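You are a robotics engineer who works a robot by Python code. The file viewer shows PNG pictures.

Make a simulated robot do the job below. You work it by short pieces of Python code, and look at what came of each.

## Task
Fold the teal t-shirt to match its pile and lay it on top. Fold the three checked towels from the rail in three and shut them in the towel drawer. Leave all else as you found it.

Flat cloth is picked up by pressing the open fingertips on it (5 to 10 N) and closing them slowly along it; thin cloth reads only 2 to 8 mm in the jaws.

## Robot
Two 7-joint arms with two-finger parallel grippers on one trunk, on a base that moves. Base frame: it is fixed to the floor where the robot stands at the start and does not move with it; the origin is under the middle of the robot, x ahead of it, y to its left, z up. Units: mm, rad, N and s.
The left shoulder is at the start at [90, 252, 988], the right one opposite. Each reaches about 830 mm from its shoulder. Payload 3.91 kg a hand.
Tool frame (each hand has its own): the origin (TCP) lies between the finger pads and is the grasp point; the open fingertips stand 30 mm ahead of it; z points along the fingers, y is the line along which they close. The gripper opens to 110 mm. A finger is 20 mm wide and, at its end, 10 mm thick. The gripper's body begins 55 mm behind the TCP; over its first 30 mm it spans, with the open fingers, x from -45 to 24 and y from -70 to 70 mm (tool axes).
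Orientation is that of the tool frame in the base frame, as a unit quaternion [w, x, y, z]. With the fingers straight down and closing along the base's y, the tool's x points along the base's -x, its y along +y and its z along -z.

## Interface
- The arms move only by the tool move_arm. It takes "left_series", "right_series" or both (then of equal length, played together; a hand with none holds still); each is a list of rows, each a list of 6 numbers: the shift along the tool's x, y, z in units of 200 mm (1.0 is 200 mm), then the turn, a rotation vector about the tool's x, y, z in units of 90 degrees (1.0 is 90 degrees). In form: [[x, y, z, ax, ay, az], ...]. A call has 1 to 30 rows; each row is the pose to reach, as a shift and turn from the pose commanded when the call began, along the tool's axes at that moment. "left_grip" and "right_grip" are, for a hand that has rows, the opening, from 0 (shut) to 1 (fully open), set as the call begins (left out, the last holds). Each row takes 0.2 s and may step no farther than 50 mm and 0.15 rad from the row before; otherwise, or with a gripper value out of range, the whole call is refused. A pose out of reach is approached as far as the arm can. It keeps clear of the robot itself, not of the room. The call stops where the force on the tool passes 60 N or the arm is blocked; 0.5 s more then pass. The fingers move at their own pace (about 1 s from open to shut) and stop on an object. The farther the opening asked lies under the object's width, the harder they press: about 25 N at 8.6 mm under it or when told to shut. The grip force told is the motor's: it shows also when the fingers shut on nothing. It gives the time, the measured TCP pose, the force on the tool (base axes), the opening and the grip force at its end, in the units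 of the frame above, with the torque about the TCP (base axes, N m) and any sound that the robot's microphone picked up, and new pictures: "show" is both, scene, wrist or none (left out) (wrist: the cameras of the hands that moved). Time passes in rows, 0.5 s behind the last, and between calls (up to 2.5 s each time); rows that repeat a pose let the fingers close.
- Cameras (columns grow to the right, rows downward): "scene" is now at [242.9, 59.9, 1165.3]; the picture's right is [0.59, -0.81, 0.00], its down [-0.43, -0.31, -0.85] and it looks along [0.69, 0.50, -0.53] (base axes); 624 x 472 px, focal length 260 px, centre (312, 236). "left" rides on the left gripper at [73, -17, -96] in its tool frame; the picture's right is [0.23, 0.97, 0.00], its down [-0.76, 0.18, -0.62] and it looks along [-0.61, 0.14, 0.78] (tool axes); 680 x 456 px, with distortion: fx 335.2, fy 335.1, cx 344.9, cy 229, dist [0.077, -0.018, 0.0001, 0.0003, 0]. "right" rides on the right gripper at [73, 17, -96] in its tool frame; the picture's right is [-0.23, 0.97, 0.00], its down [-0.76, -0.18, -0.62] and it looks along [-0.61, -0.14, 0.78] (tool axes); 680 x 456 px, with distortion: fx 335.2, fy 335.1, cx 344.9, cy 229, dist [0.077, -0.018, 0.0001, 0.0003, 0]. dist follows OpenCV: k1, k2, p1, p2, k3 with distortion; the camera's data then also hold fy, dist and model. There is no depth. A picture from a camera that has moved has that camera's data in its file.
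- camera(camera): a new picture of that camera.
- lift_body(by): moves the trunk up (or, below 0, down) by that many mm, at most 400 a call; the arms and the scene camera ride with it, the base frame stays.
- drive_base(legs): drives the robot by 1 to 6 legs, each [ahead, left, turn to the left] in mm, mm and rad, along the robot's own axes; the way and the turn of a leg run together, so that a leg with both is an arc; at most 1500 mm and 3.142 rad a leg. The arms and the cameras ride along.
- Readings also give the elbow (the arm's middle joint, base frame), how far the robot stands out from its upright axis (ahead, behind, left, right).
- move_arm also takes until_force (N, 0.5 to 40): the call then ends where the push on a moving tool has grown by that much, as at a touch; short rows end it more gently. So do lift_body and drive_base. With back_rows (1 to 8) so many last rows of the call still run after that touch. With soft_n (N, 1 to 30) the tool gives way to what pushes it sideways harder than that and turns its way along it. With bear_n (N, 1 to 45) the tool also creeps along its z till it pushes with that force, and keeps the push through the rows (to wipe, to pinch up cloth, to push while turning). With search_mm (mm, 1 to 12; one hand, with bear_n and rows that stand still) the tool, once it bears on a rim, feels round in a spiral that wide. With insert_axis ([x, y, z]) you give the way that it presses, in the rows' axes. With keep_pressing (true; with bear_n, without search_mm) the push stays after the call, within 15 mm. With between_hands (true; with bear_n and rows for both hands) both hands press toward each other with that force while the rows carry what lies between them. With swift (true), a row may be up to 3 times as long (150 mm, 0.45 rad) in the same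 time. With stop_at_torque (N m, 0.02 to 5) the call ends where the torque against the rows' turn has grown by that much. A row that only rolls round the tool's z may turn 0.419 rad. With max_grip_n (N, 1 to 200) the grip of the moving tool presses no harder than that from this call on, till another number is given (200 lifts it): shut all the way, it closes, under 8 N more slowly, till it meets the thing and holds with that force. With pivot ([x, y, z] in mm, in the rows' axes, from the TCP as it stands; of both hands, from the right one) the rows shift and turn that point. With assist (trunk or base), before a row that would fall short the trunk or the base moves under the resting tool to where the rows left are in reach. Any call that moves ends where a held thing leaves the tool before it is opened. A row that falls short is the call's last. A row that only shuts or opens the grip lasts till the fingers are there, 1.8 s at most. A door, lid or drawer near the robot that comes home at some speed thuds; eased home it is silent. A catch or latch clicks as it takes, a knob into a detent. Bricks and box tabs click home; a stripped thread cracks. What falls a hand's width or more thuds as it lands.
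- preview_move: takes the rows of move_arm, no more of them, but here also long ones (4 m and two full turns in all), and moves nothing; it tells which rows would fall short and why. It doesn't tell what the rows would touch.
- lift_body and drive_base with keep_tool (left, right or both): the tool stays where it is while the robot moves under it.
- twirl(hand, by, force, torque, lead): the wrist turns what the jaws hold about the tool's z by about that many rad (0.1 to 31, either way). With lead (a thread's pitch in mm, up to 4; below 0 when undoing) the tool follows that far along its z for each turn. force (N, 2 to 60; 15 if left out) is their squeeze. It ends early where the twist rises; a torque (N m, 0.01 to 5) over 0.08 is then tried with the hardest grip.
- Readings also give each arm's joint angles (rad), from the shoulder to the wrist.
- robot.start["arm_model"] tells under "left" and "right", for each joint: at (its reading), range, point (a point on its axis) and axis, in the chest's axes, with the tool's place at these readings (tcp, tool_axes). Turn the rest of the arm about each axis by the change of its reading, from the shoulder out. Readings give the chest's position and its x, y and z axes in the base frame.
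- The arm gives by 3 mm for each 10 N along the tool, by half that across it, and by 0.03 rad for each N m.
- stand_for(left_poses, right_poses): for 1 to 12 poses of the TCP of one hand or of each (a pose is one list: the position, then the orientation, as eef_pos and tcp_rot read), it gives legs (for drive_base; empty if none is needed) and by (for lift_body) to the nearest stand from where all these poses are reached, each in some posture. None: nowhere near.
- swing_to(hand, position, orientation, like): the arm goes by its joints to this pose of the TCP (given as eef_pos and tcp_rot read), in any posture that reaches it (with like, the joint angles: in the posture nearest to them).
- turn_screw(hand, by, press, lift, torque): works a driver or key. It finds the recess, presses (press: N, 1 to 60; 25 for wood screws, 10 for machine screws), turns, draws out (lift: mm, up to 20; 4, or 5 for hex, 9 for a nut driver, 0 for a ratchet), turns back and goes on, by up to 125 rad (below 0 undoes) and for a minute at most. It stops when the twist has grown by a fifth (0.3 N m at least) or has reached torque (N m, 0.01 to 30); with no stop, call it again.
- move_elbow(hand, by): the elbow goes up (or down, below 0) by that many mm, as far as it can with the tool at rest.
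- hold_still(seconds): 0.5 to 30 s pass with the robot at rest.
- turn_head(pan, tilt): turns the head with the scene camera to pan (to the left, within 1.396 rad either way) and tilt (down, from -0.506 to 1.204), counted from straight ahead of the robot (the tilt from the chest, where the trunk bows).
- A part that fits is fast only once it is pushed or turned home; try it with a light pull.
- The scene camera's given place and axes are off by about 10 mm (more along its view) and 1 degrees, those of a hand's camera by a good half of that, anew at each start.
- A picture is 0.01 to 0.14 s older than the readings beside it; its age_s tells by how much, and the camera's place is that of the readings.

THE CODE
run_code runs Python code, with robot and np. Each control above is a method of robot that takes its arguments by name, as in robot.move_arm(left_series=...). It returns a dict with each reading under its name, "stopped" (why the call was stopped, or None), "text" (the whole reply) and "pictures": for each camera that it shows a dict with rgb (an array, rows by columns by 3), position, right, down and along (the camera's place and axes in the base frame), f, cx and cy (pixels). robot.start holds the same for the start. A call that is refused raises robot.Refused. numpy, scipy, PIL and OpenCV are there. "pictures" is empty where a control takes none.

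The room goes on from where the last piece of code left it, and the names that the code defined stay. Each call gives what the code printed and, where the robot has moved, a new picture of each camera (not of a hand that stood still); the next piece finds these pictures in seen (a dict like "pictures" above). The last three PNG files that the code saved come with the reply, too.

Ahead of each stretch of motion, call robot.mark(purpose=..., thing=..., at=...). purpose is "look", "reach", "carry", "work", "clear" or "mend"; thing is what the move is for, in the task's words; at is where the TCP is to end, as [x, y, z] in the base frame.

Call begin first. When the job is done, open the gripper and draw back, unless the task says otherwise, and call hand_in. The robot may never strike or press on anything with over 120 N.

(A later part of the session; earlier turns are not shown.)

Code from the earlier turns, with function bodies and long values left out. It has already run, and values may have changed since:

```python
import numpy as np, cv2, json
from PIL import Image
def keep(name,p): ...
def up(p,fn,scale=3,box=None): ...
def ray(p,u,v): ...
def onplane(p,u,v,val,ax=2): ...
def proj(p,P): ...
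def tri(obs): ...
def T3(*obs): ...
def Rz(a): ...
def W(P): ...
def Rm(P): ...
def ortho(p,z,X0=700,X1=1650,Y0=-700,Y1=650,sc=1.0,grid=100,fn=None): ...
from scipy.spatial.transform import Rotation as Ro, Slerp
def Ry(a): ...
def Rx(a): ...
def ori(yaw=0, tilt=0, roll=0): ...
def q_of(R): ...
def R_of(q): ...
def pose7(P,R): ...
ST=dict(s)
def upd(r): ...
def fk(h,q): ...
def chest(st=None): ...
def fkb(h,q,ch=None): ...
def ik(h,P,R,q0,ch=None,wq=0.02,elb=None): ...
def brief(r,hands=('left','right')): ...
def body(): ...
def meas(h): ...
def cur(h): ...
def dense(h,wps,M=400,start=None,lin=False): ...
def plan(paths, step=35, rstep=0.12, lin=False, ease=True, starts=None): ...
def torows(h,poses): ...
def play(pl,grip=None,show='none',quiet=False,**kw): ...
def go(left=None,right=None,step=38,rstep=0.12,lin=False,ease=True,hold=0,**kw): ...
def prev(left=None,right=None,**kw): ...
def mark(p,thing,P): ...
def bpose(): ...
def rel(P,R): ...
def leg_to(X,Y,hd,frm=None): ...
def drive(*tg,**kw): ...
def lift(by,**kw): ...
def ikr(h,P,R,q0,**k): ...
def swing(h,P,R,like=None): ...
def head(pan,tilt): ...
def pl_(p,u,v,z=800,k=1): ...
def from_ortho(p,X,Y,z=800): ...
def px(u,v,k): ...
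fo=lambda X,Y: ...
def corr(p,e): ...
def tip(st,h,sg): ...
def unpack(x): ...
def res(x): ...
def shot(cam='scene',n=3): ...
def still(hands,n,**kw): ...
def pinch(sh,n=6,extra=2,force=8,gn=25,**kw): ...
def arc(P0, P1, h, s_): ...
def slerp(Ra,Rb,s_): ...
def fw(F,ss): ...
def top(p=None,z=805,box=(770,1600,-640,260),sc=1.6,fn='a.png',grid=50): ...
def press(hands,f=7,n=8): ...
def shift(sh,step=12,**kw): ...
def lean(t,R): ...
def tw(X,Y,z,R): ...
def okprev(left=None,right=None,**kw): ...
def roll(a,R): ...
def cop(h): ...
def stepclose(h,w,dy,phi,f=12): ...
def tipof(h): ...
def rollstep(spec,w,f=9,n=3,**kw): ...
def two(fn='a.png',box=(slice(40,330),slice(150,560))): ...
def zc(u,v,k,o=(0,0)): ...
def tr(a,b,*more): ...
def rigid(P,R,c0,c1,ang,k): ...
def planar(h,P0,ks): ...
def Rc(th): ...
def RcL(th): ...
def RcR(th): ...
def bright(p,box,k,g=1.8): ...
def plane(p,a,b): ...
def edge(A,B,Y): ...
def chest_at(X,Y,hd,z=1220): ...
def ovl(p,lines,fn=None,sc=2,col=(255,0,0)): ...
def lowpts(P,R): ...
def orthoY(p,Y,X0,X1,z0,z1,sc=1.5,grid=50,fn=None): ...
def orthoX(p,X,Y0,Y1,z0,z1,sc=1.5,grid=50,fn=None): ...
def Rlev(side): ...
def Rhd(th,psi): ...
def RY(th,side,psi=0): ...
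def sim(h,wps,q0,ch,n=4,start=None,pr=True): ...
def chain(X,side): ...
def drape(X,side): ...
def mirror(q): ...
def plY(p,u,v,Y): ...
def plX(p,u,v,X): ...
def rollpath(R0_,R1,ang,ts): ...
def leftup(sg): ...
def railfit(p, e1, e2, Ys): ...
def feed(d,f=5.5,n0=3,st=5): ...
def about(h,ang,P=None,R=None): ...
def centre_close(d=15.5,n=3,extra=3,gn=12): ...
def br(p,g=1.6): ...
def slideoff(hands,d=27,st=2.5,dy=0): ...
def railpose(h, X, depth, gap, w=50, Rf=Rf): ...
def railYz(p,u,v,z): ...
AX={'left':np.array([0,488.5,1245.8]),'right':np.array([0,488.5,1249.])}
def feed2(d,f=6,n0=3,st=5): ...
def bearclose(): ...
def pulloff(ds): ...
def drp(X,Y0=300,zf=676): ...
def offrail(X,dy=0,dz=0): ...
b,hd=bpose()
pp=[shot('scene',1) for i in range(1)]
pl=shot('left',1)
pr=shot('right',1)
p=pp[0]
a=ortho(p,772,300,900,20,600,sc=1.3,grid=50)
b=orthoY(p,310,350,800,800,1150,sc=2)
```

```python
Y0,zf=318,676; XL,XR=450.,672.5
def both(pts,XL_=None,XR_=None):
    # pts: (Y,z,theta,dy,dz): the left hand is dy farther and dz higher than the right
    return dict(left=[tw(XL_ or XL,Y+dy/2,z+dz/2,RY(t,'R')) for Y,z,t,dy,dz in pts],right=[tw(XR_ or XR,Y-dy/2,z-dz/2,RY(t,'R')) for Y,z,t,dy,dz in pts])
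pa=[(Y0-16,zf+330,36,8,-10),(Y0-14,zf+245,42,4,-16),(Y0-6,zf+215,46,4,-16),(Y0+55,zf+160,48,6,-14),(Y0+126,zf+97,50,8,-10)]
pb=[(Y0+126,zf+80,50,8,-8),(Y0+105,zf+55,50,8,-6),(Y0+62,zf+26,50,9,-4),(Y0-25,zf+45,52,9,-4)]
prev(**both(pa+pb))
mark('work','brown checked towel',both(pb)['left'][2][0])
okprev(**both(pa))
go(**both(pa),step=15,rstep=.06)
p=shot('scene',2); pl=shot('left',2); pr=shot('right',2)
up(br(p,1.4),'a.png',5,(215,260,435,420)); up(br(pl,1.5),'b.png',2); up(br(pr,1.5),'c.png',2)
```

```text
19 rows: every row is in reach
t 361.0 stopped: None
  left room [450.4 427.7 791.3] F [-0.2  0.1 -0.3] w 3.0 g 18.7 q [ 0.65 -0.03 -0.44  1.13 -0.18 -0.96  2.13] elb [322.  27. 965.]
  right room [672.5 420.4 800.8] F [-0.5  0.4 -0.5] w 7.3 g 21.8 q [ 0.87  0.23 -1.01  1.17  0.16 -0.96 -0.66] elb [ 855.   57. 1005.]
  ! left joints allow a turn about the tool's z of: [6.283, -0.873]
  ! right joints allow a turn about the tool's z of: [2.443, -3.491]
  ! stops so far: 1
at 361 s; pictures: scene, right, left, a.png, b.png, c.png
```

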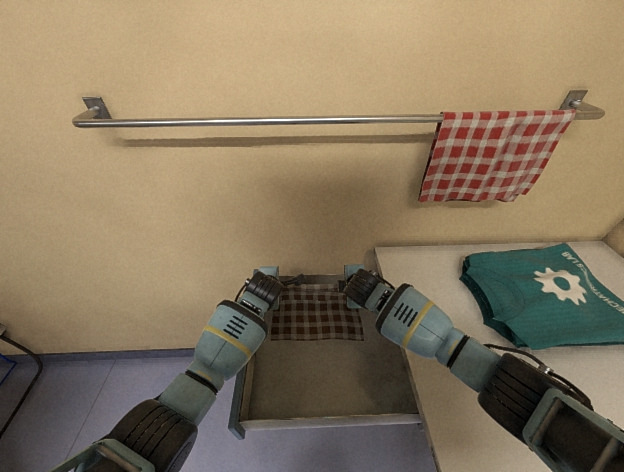

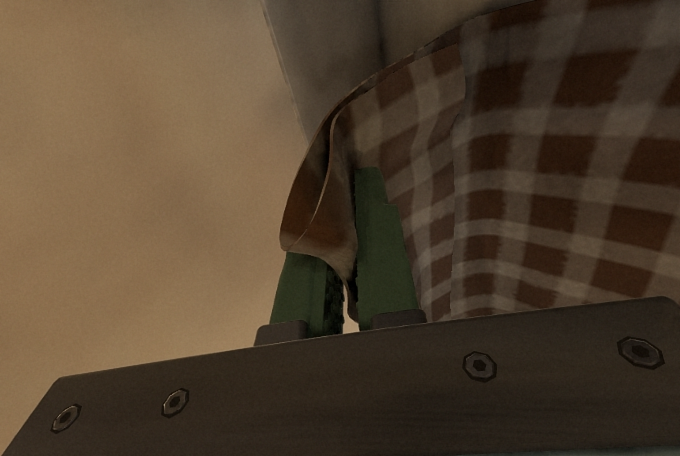

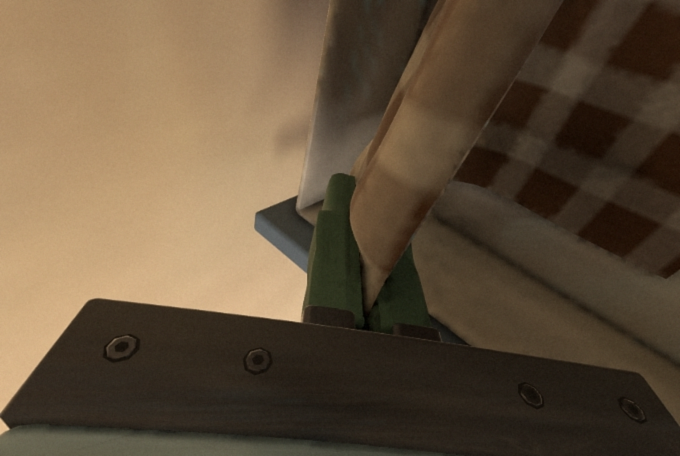

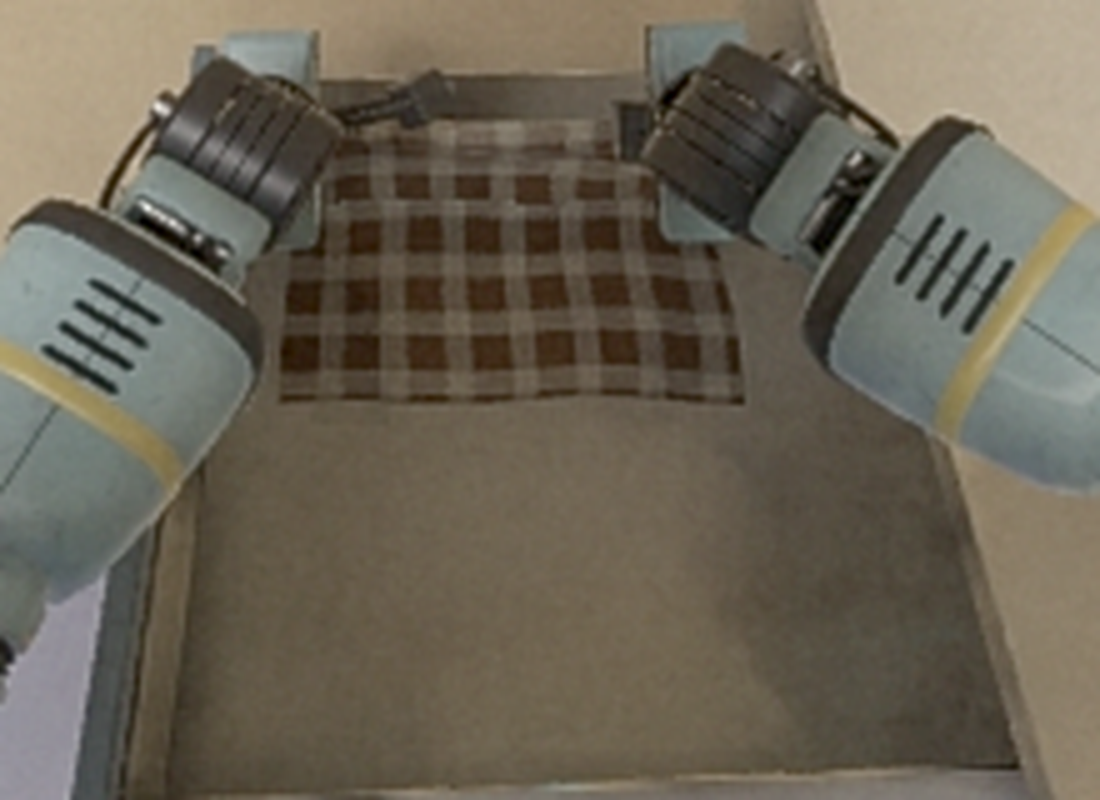

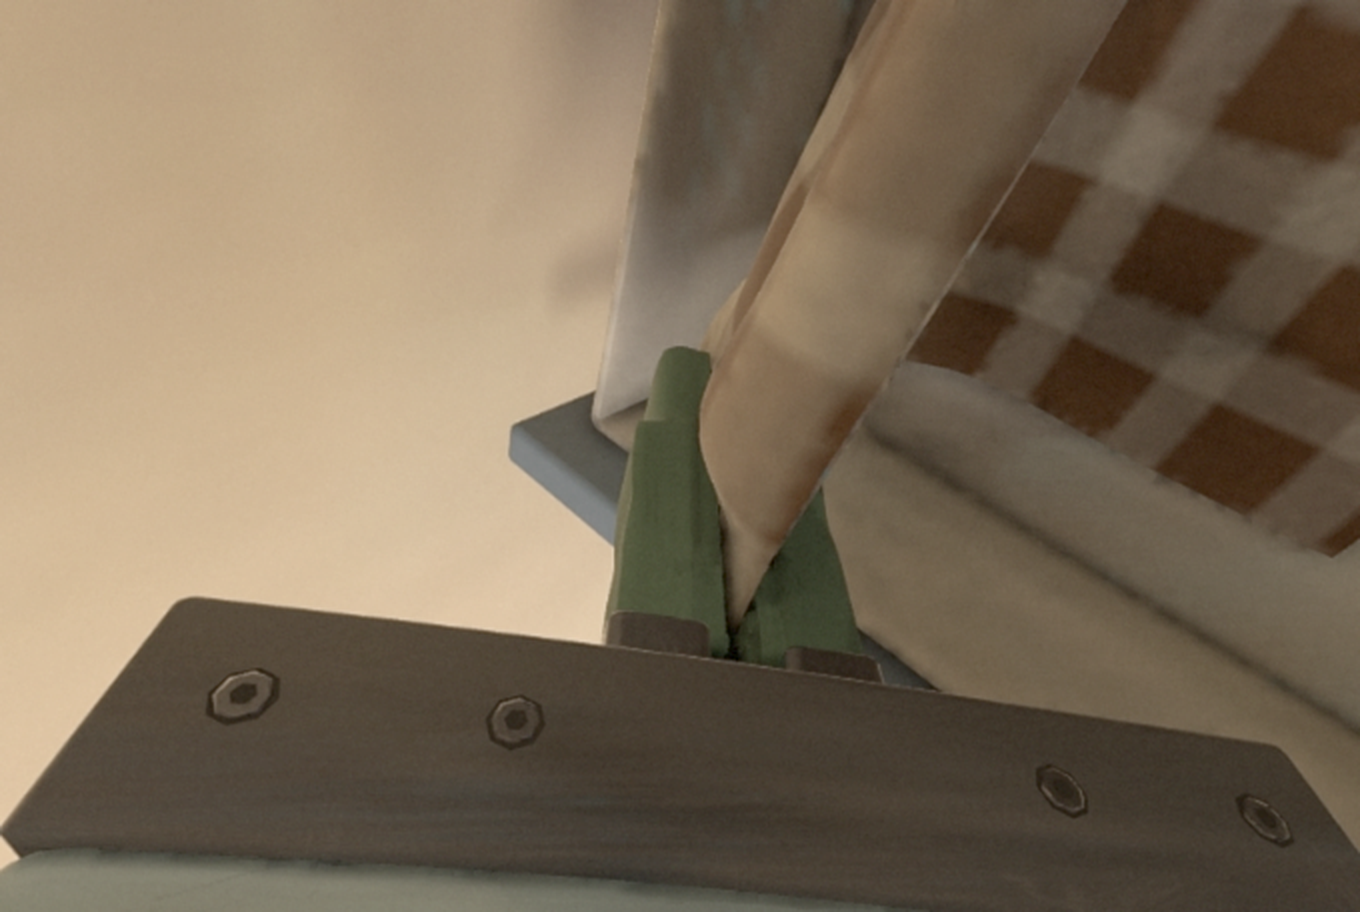

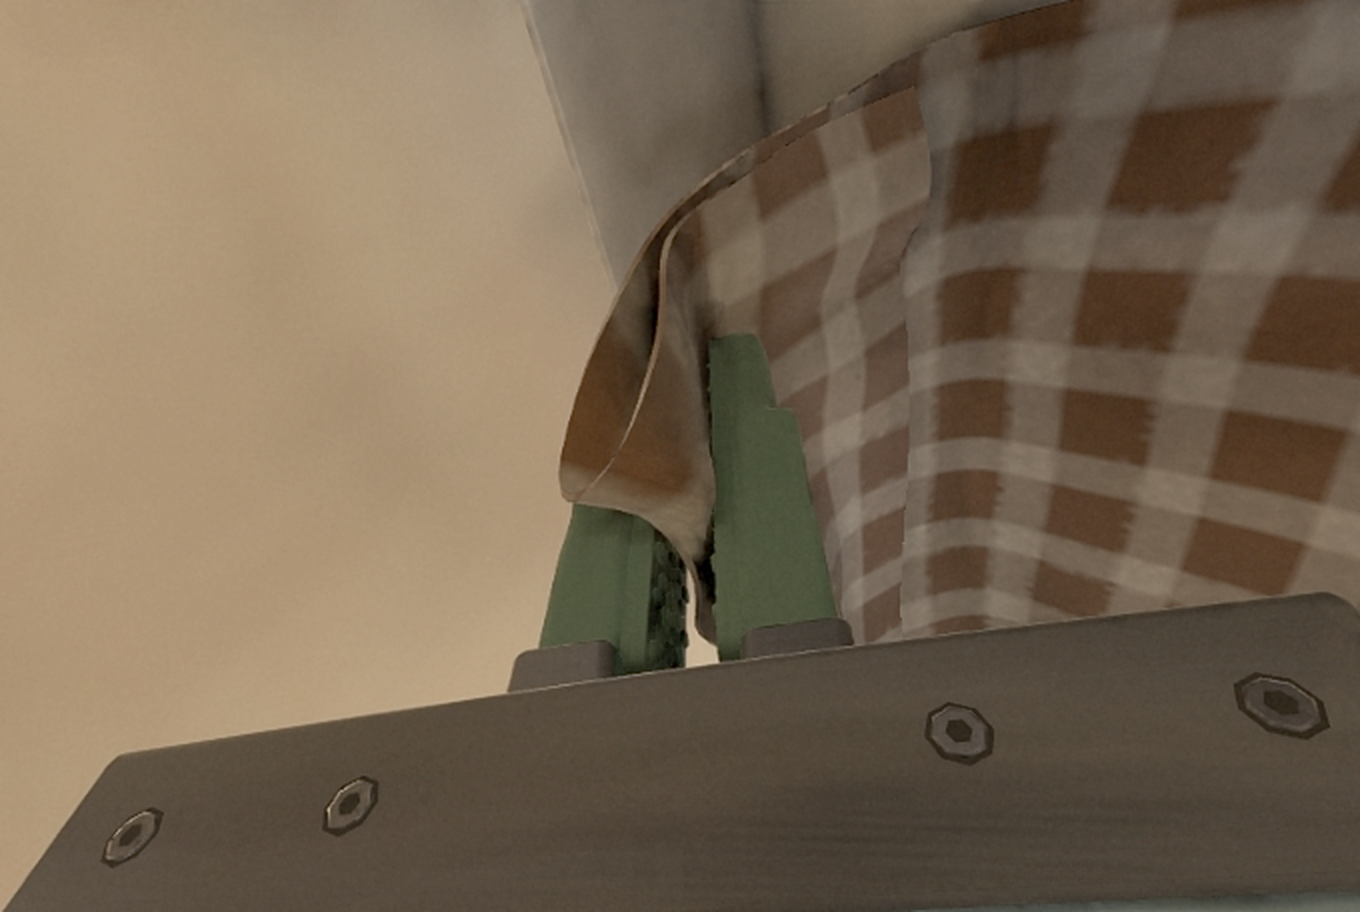

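```python
print(tr((pl,666,278),(p,271,340.2)))
for z in (670,676,682): print(z,pl_(pl,666,278,z).round(),pl_(p,271,340.2,z).round(),pl_(p,363.5,340.4,z).round(),'R stripes',[pl_(pr,u,v,z).round() for u,v in((548,50),(652,30),(505,205),(565,255),(640,105))])
ortho(br(pr,1.5),678,400,800,250,520,sc=2.5,grid=50,fn='a.png');ortho(br(pl,1.5),678,380,780,250,520,sc=2.5,grid=50,fn='b.png');ortho(br(p,1.5),678,380,780,250,520,sc=2.5,grid=50,fn='c.png')
```

```text
(array([435.6, 321.9, 674.9]), [2.4, 2.4])
670 [436. 320. 670.] [433. 325. 670.] [711. 314. 670.] R stripes [array([683., 403., 670.]), array([687., 368., 670.]), array([588., 416., 670.]), array([558., 378., 670.]), array([657., 364., 670.])]
676 [438. 322. 676.] [434. 322. 676.] [710. 311. 676.] R stripes [array([684., 402., 676.]), array([688., 368., 676.]), array([593., 414., 676.]), array([564., 377., 676.]), array([660., 364., 676.])]
682 [441. 324. 682.] [434. 320. 682.] [708. 308. 682.] R stripes [array([686., 400., 682.]), array([690., 367., 682.]), array([598., 412., 682.]), array([570., 376., 682.]), array([662., 364., 682.])]
at 361 s; pictures: a.png, b.png, c.png
```

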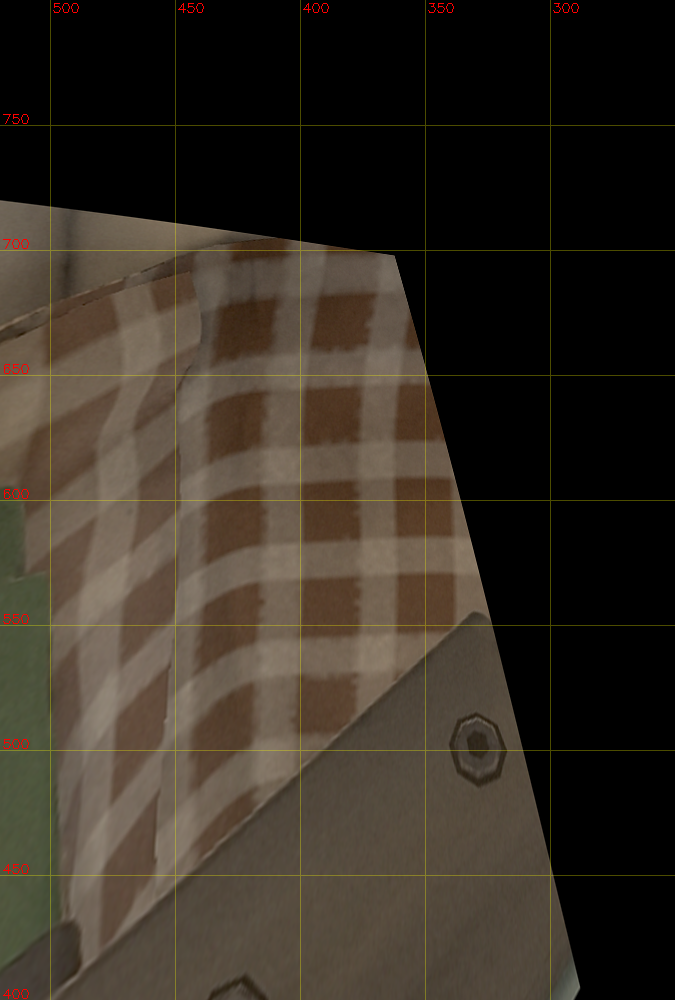

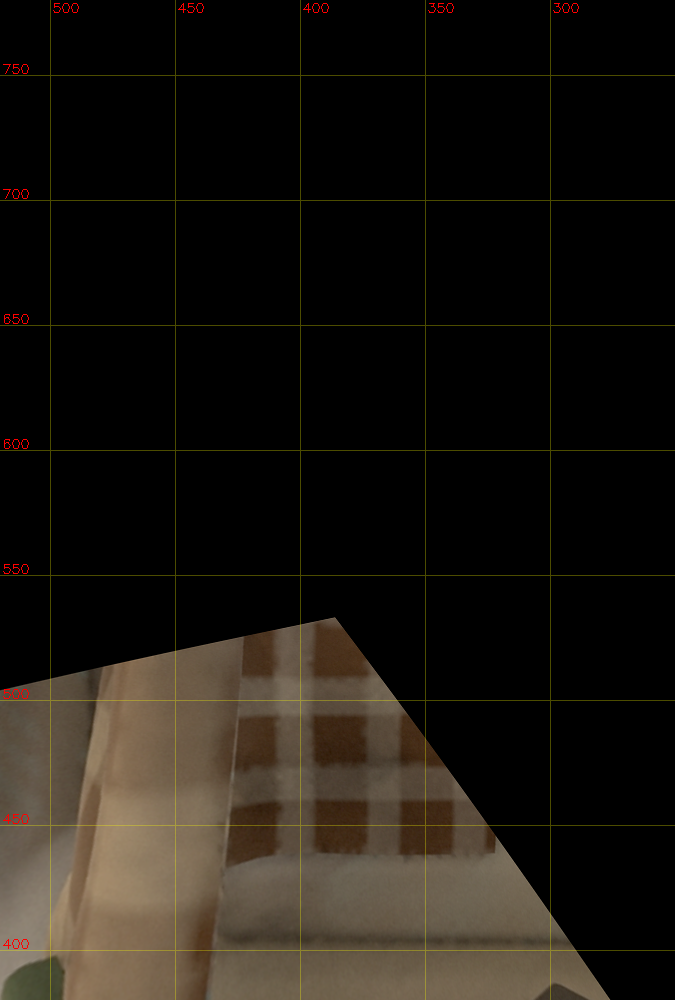

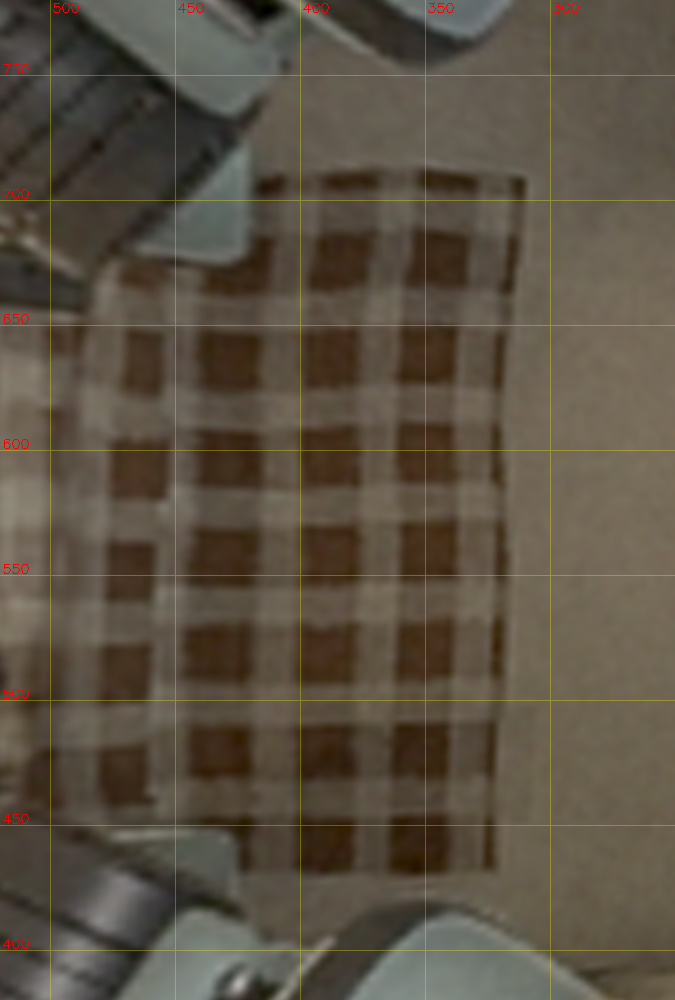

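```python
pb=[(442,754,50,10,-8),(420,728,50,14,-5),(392,709,50,17,-3),(373,701,50,18,-3)]
okprev(**both(pb))
go(**both(pb,453,675.5),step=11)
p=shot('scene',2); pl=shot('left',2); pr=shot('right',2)
ortho(br(p,1.5),695,380,780,250,520,sc=2.5,grid=50,fn='a.png'); up(br(pl,1.5),'b.png',2); up(br(pr,1.5),'c.png',2)
```

```text
t 364.0 stopped: None
  left room [453.7 361.4 722.9] F [ 0.1 -0.  -0.1] w 3.0 g 19.2 q [ 0.47 -0.02 -0.48  1.18 -0.3  -0.85  2.24] elb [317. -28. 938.]
  right room [675.6 345.  725.7] F [-0.3  0.5 -0.6] w 7.3 g 21.4 q [ 0.68  0.28 -1.06  1.25 -0.03 -0.89 -0.5 ] elb [870.   4. 970.]
  ! left joints allow a turn about the tool's z of: [6.283, -0.524]
  ! right joints allow a turn about the tool's z of: [2.094, -3.665]
  ! stops so far: 1
at 364 s; pictures: scene, right, left, a.png, b.png, c.png
```

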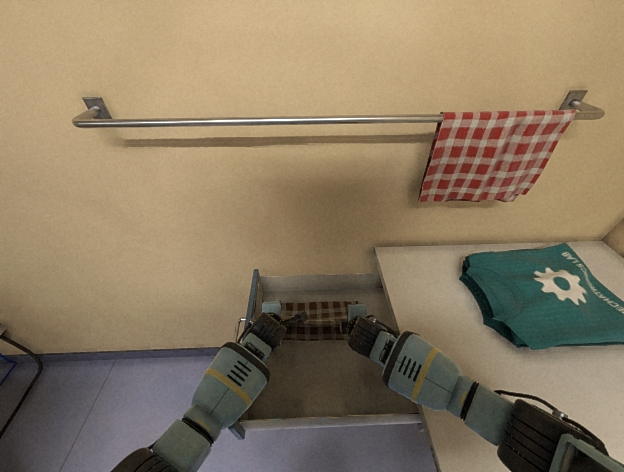

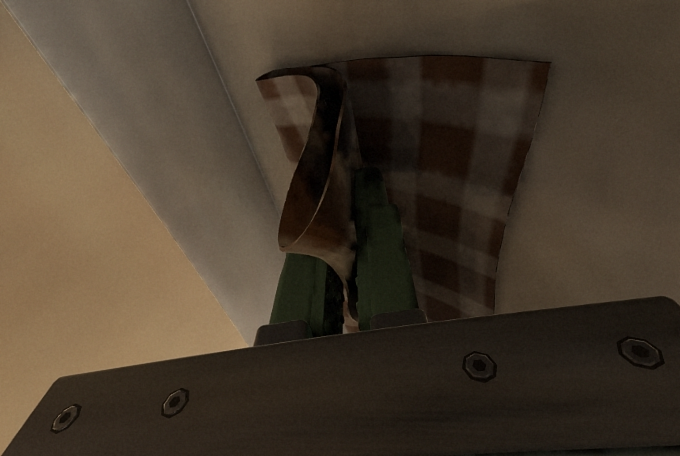

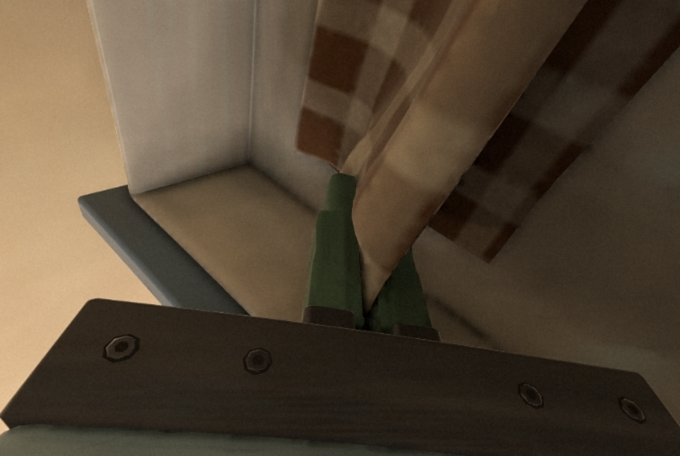

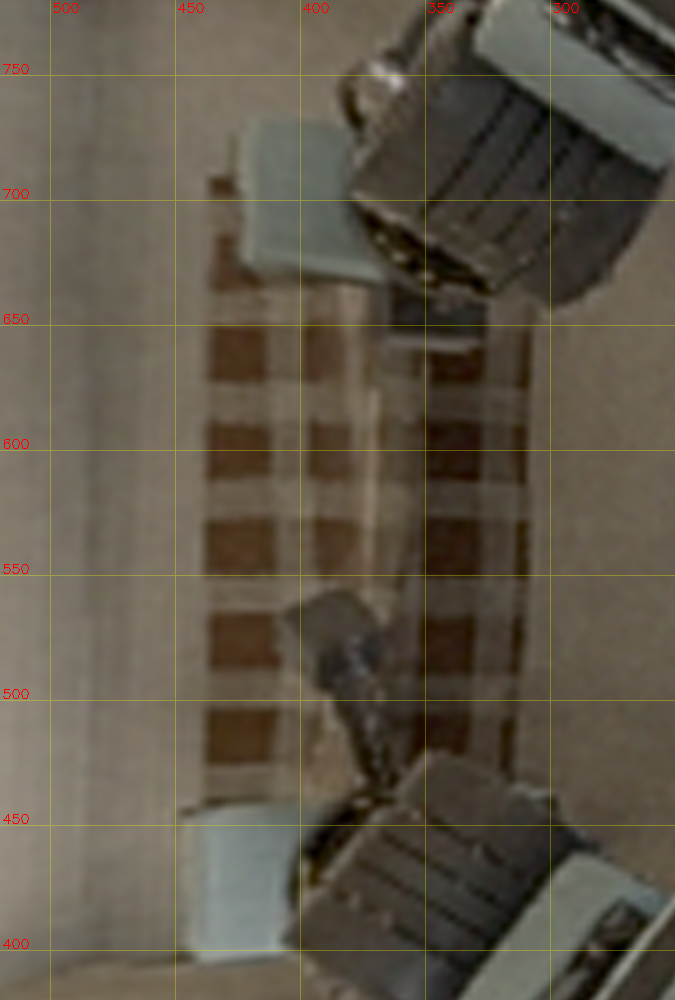

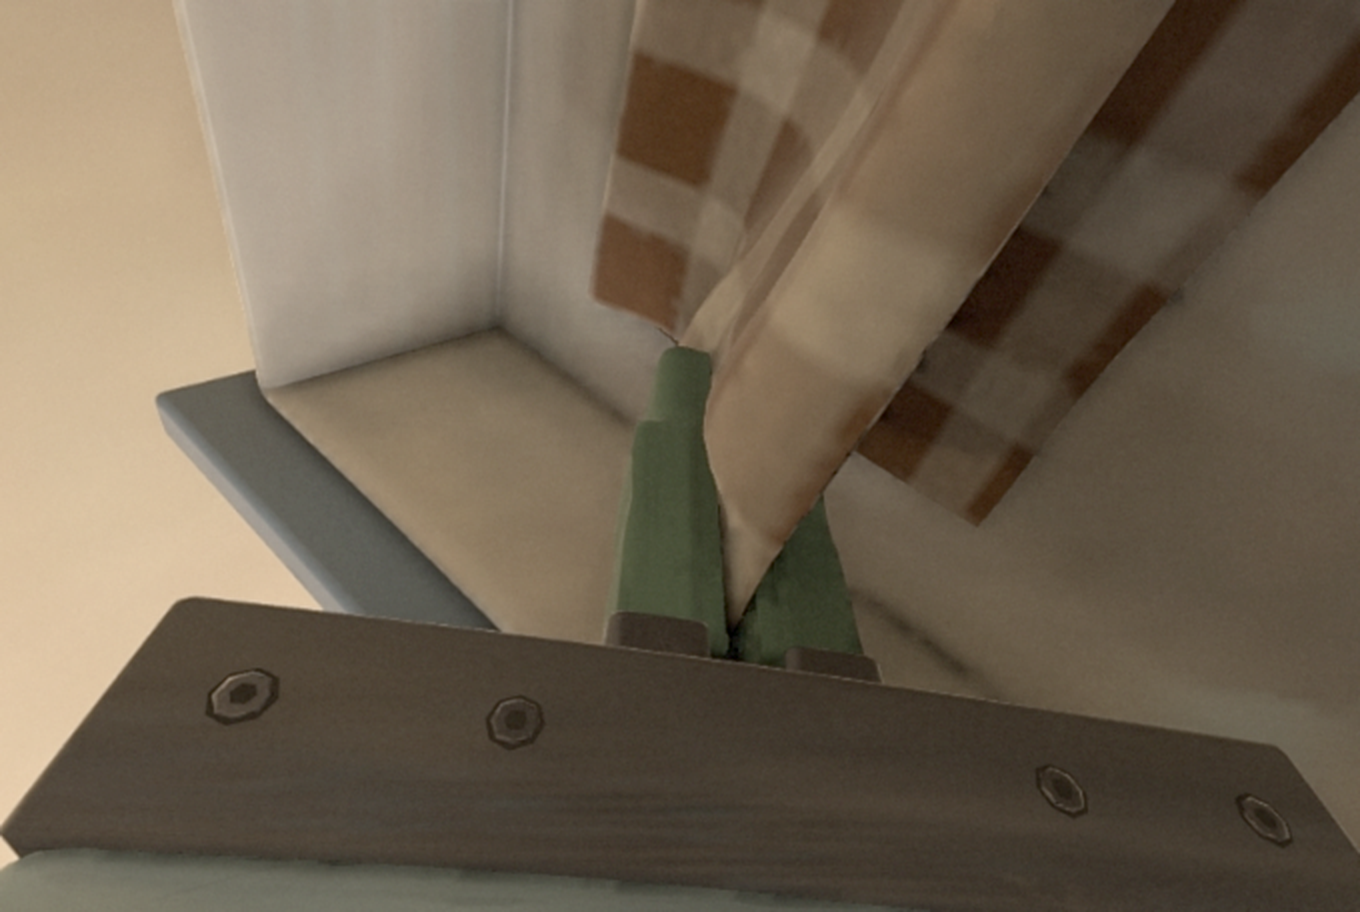

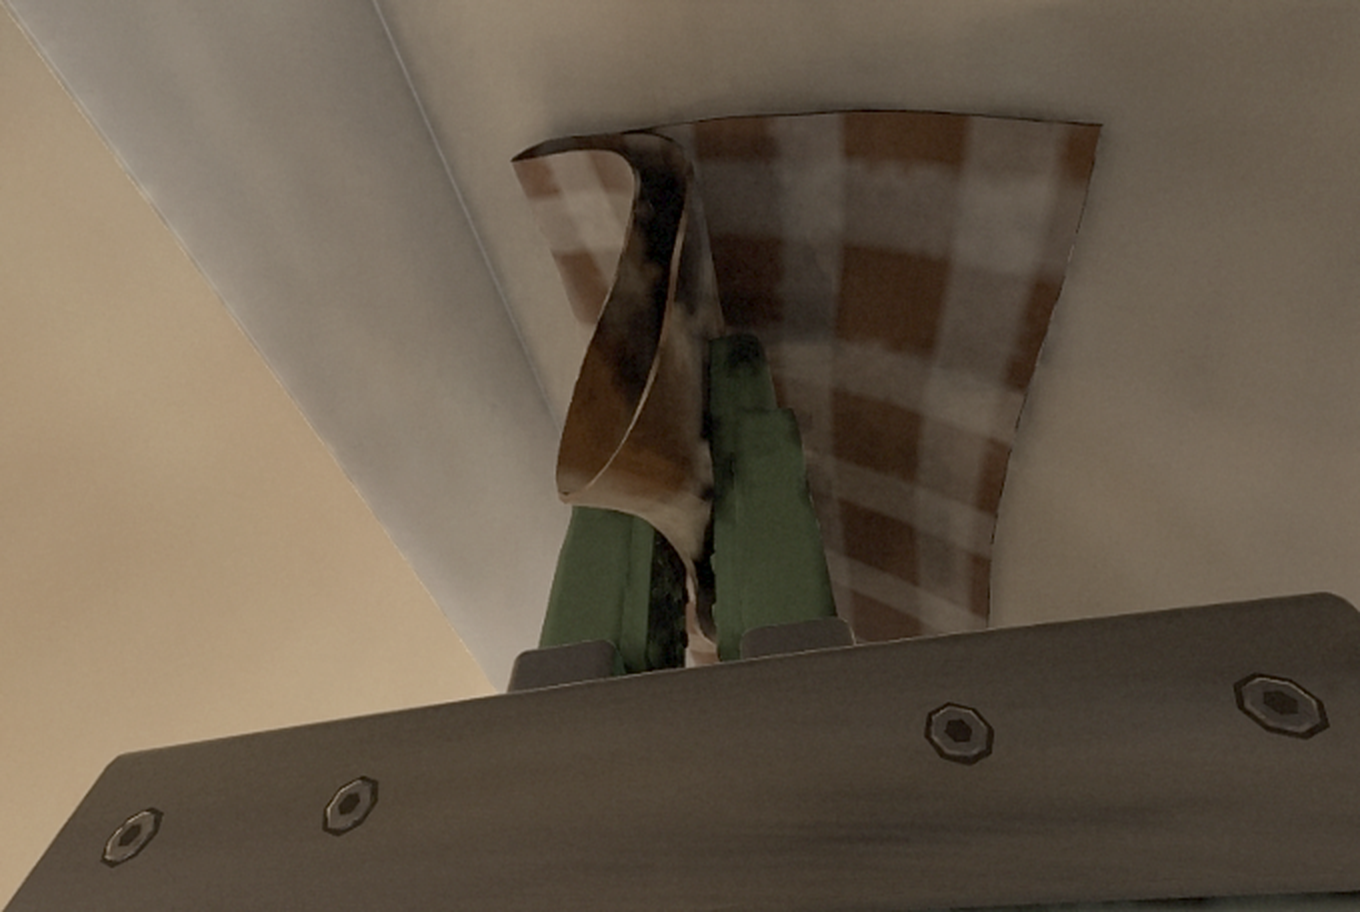

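```python
pc=[(345,704,52,18,-3),(310,708,54,16,-3),(285,722,56,14,-3),(268,790,56,10,-3)]
mark('clear','brown checked towel',both(pc)['left'][-1][0])
okprev(**both(pc))
still(('left','right'),1,grip=26,quiet=True)
go(**both(pc,451,677),step=12)
p=shot('scene',3); pl=shot('left',2); pr=shot('right',2)
ortho(br(p,1.5),686,380,780,230,520,sc=2.5,grid=50,fn='a.png'); up(br(pl,1.5),'b.png',2); up(br(pr,1.5),'c.png',2)
```

```text
t 368.3 stopped: None
  left room [451.6 254.9 813.1] F [ 0.1 -0.   0.1] w 26.0 g 0.1 q [ 0.22  0.06 -0.52  1.84 -0.24 -1.34  2.14] elb [ 289. -108.  917.]
  right room [677.2 245.8 816.5] F [ 0.3 -0.2  0.1] w 26.3 g 0.0 q [ 0.57  0.48 -1.02  1.88  0.08 -1.35 -0.53] elb [931. -37. 970.]
  ! left joints allow a turn about the tool's z of: [6.283, -0.349]
  ! right joints allow a turn about the tool's z of: [2.094, -3.665]
  ! stops so far: 1
at 368 s; pictures: scene, right, left, a.png, b.png, c.png
```

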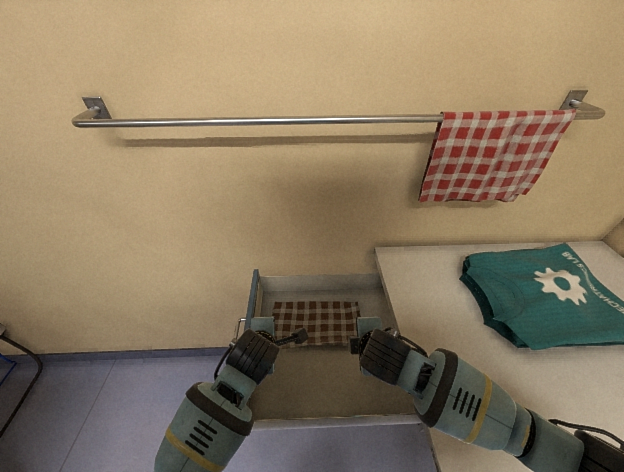

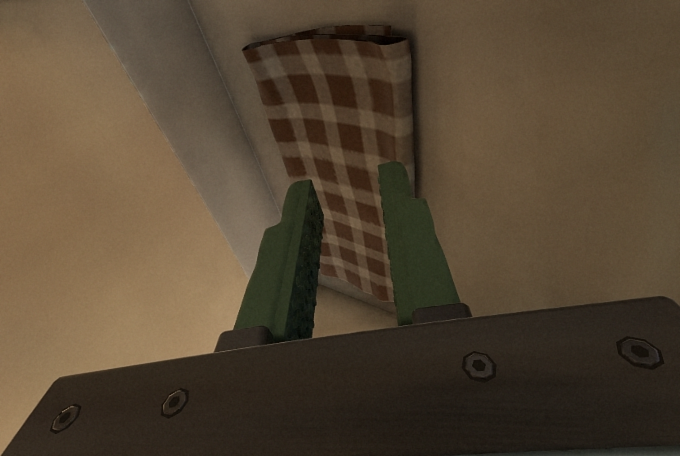

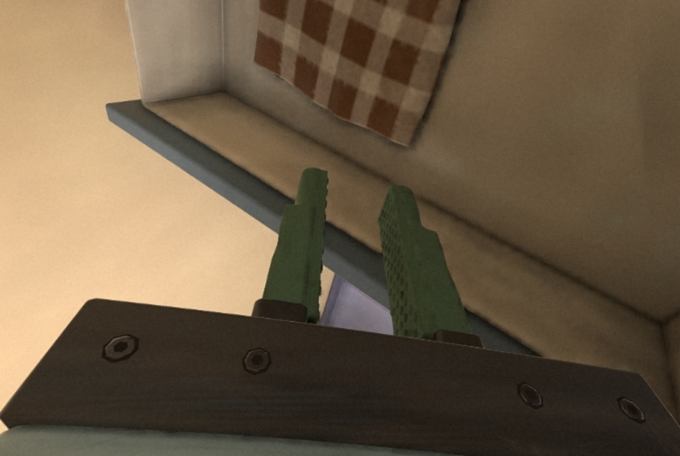

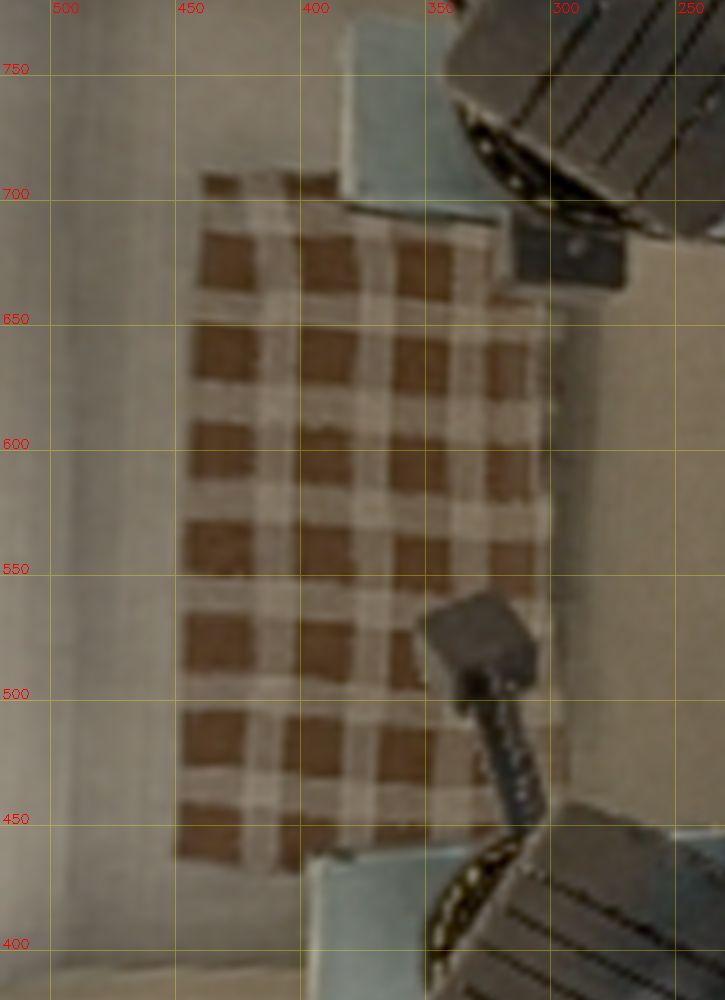

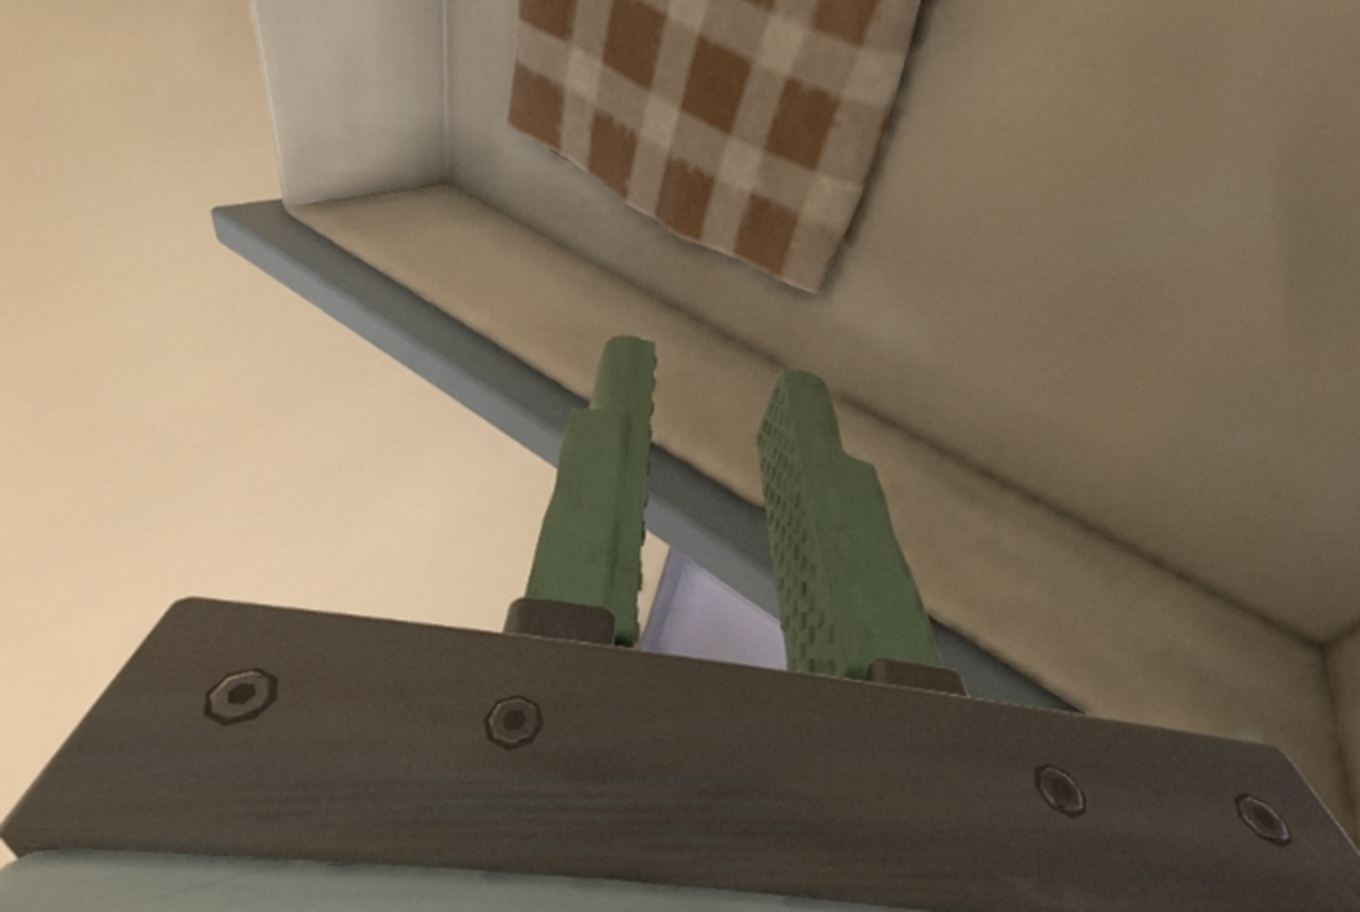

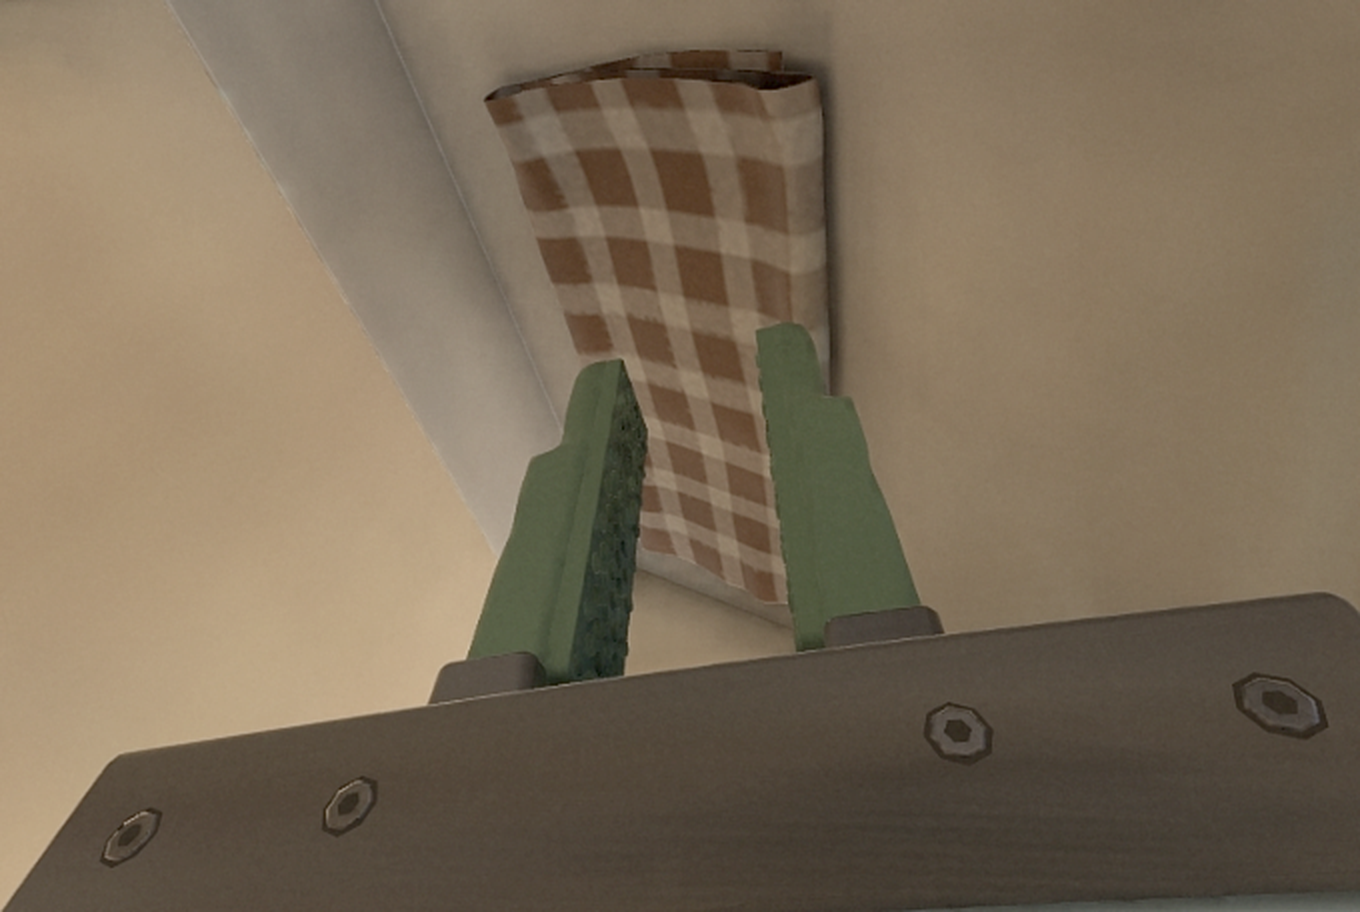

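```python
print(pl_(pr,405,39,690).round(),pl_(pr,243,49,682).round(),pl_(pr,391,26,677).round(),pl_(pl,408,146,690).round(),pl_(pl,254,61,682).round())
XLr,XRr=848.,1060.
for B in ((640,-120,75),(640,-110,68),(630,-100,62),(650,-140,80)):
    ch=chest_at(*B,1252); print(B)
    for h,X in (('left',XLr),('right',XRr)):
        sim(h,[railpose(h,X,-45,8),railpose(h,X,60,16),railpose(h,X,-20,16)],ST[h+'_joint angles'],ch)
ps={h:[pose7(*railpose(h,X,d,g)) for d,g in((-45,8),(60,16))] for h,X in (('left',XLr),('right',XRr))}
s=robot.stand_for(left_poses=ps['left'],right_poses=ps['right']); print({k:v for k,v in s.items() if k in('legs','by','text')})
```

```text
[700. 287. 690.] [705. 438. 682.] [705. 302. 677.] [437. 283. 690.] [440. 433. 682.]
(640, -120, 75)
l [ 848.  448. 1266.] [ 1.5  -0.38 -0.67  1.2  -0.2  -1.88  2.44] 0.0 0.0 elb [ 614.  212. 1199.] wr [ 848.  267. 1392.]
l [ 848.  538. 1212.] [ 1.53 -0.35 -0.65  0.87 -0.17 -1.55  2.46] 0.0 0.0 elb [ 606.  219. 1206.] wr [ 848.  358. 1338.]
l [ 848.  473. 1258.] [ 1.52 -0.37 -0.66  1.12 -0.19 -1.8   2.44] 0.0 0.0 elb [ 611.  215. 1202.] wr [ 848.  292. 1384.]
r [1060.  448. 1269.] [ 1.42  0.58 -0.54  1.58  0.84 -1.47 -1.28] 0.0 0.0 elb [1125.   55. 1181.] wr [1060.  267. 1395.]
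r [1060.  538. 1215.] [ 1.46  0.41 -0.62  1.19  0.76 -1.22 -1.42] 0.0 0.0 elb [1081.   94. 1183.] wr [1060.  358. 1342.]
r [1060.  473. 1261.] [ 1.44  0.54 -0.57  1.48  0.82 -1.41 -1.32] 0.0 0.0 elb [1113.   67. 1184.] wr [1060.  292. 1387.]
(640, -110, 68)
l [ 848.  448. 1266.] [ 1.37 -0.38 -0.51  1.38 -0.47 -1.96  2.27] 0.0 0.0 elb [ 649.  218. 1162.] wr [ 848.  267. 1392.]
l [ 848.  538. 1212.] [ 1.37 -0.31 -0.45  1.13 -0.42 -1.67  2.32] 0.0 0.0 elb [ 629.  236. 1158.] wr [ 848.  358. 1338.]
l [ 848.  473. 1258.] [ 1.38 -0.36 -0.48  1.32 -0.45 -1.89  2.28] 0.0 0.0 elb [ 644.  224. 1164.] wr [ 848.  292. 1384.]
r [1060.  448. 1269.] [ 1.47  0.43 -0.59  1.48  0.83 -1.43 -1.33] 0.0 0.0 elb [1109.   44. 1187.] wr [1060.  267. 1395.]
r [1060.  538. 1215.] [ 1.52  0.25 -0.66  1.04  0.77 -1.17 -1.49] 0.0 0.0 elb [1061.   85. 1197.] wr [1060.  358. 1342.]
r [1060.  473. 1261.] [ 1.49  0.39 -0.61  1.37  0.81 -1.37 -1.37] 0.0 0.0 elb [1097.   56. 1192.] wr [1060.  292. 1387.]
(630, -100, 62)
l [ 848.  448. 1266.] [ 1.31 -0.38 -0.42  1.48 -0.64 -1.99  2.17] 0.9 0.01 elb [ 669.  222. 1144.] wr [ 848.  268. 1391.]
l [ 848.  538. 1212.] [ 1.29 -0.29 -0.34  1.28 -0.56 -1.73  2.23] 0.0 0.0 elb [ 646.  244. 1135.] wr [ 848.  358. 1338.]
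l [ 848.  473. 1258.] [ 1.31 -0.36 -0.39  1.42 -0.62 -1.93  2.18] 0.0 0.0 elb [ 664.  229. 1145.] wr [ 848.  292. 1384.]
r [1060.  448. 1269.] [ 1.5   0.32 -0.61  1.37  0.84 -1.39 -1.41] 0.0 0.0 elb [1087.   34. 1195.] wr [1060.  267. 1395.]
r [1060.  538. 1215.] [ 1.57  0.12 -0.66  0.88  0.81 -1.11 -1.59] 0.0 0.0 elb [1033.   78. 1214.] wr [1060.  358. 1342.]
r [1060.  473. 1261.] [ 1.52  0.27 -0.63  1.25  0.83 -1.33 -1.45] 0.0 0.0 elb [1074.   47. 1201.] wr [1060.  292. 1387.]
(650, -140, 80)
l [ 848.  448. 1266.] [ 1.61 -0.38 -0.79  1.06  0.   -1.77  2.52] 0.0 0.0 elb [ 598.  190. 1228.] wr [ 848.  267. 1392.]
l [ 848.  538. 1212.] [ 1.74 -0.38 -1.01  0.57  0.26 -1.35  2.6 ] 0.0 0.0 elb [ 602.  188. 1264.] wr [ 848.  358. 1338.]
l [ 848.  473. 1258.] [ 1.73 -0.3  -1.    0.96  0.27 -1.66  2.65] 0.0 0.0 elb [ 580.  203. 1260.] wr [ 848.  292. 1384.]
r [1060.  448. 1269.] [ 1.4   0.66 -0.52  1.61  0.83 -1.48 -1.25] 0.0 0.0 elb [1135.   59. 1180.] wr [1060.  267. 1395.]
r [1060.  538. 1215.] [ 1.44  0.49 -0.6   1.23  0.74 -1.24 -1.39] 0.0 0.0 elb [1092.   97. 1180.] wr [1060.  358. 1342.]
r [1060.  473. 1261.] [ 1.42  0.61 -0.55  1.51  0.8  -1.43 -1.29] 0.0 0.0 elb [1124.   71. 1182.] wr [1060.  292. 1387.]
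{'text': 'legs: [[150.0, -75.0, 0.0], [0.0, 0.0, -0.524]]\nby: 0.0', 'legs': [[150.0, -75.0, 0.0], [0.0, 0.0, -0.524]], 'by': 0.0}
at 368 s; pictures: scene
```

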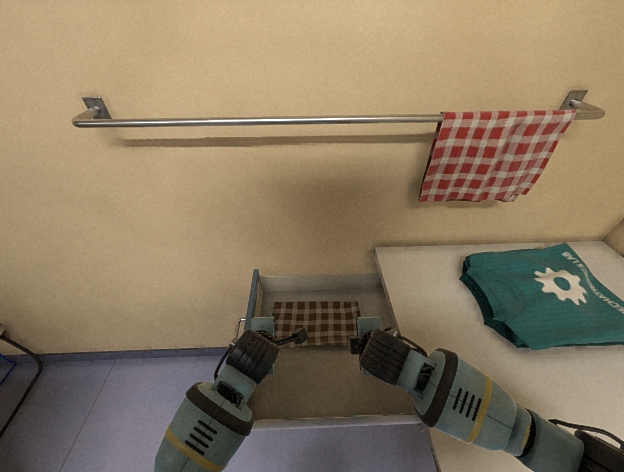

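```python
TH_=30; Rf=RY(TH_,'R')
def railpose(h,X,depth,gap,w=50):
    T=AX[h]+[X,0,0]+Rf[:,2]*depth+Rf[:,1]*(w/2-10-gap); return tw(*T,Rf)
def rebase(PR,Bfrom,Bto):
    # the room pose that, held at stand Bto, becomes PR at stand Bfrom
    Q=Rz(Bto[2]-Bfrom[2]); P,R=PR
    return np.r_[Bto[:2],0]+Q@(P-np.r_[Bfrom[:2],0]),Q@R
b,hd=bpose(); Bn=np.array([b[0],b[1],hd]); Br=np.array([637,-105,np.radians(71)])
pre={h:tw(X,385,1235,RY(22,'R')) for h,X in (('left',XLr-15),('right',XRr-15))}
now={h:rebase(pre[h],Br,Bn) for h in pre}
print({h:(v[0]+30*v[1][:,2]).round() for h,v in now.items()})
def mid(h,t,lift_):
    P0,R0_=cur(h); P1,R1=now[h]; P=P0+(P1-P0)*t; P[2]=P0[2]+(P1[2]-P0[2])*lift_
    return P,Slerp([0,1],Ro.from_matrix([R0_,R1]))(lift_).as_matrix()
WP={h:[mid(h,.15,.3),mid(h,.55,.7),now[h]] for h in now}
okprev(**WP)
mark('reach','red checked towel',railpose('left',XLr,5,0)[0])
go(**WP,grip=50)
drive(tuple(Br))
p=shot('scene',3); pl=shot('left',3); pr=shot('right',3)
up(br(p,1.2),'a.png',2.2); up(pl,'b.png',2); up(pr,'c.png',2)
```

```text
{'left': array([ 591.,  356., 1235.]), 'right': array([ 793.,  418., 1235.])}
Traceback (most recent call last):
  File "code142", line 16, in <module>
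    okprev(**WP)
    ~~~~~~^^^^^^
  File "code30", line 10, in okprev
    if 'every row is in reach' not in t: raise Exception(t)
                                         ^^^^^^^^^^^^^^^^^^
Exception: left hand would fall short: row 16 (row 16: the arm would meet the robot's body; short by 10.0 mm and 0.017 rad; the last pose is in reach with the trunk moved by -50.0 mm; with assist the robot looks for a place from which the rows are in reach)
at 368 s; pictures: scene
```

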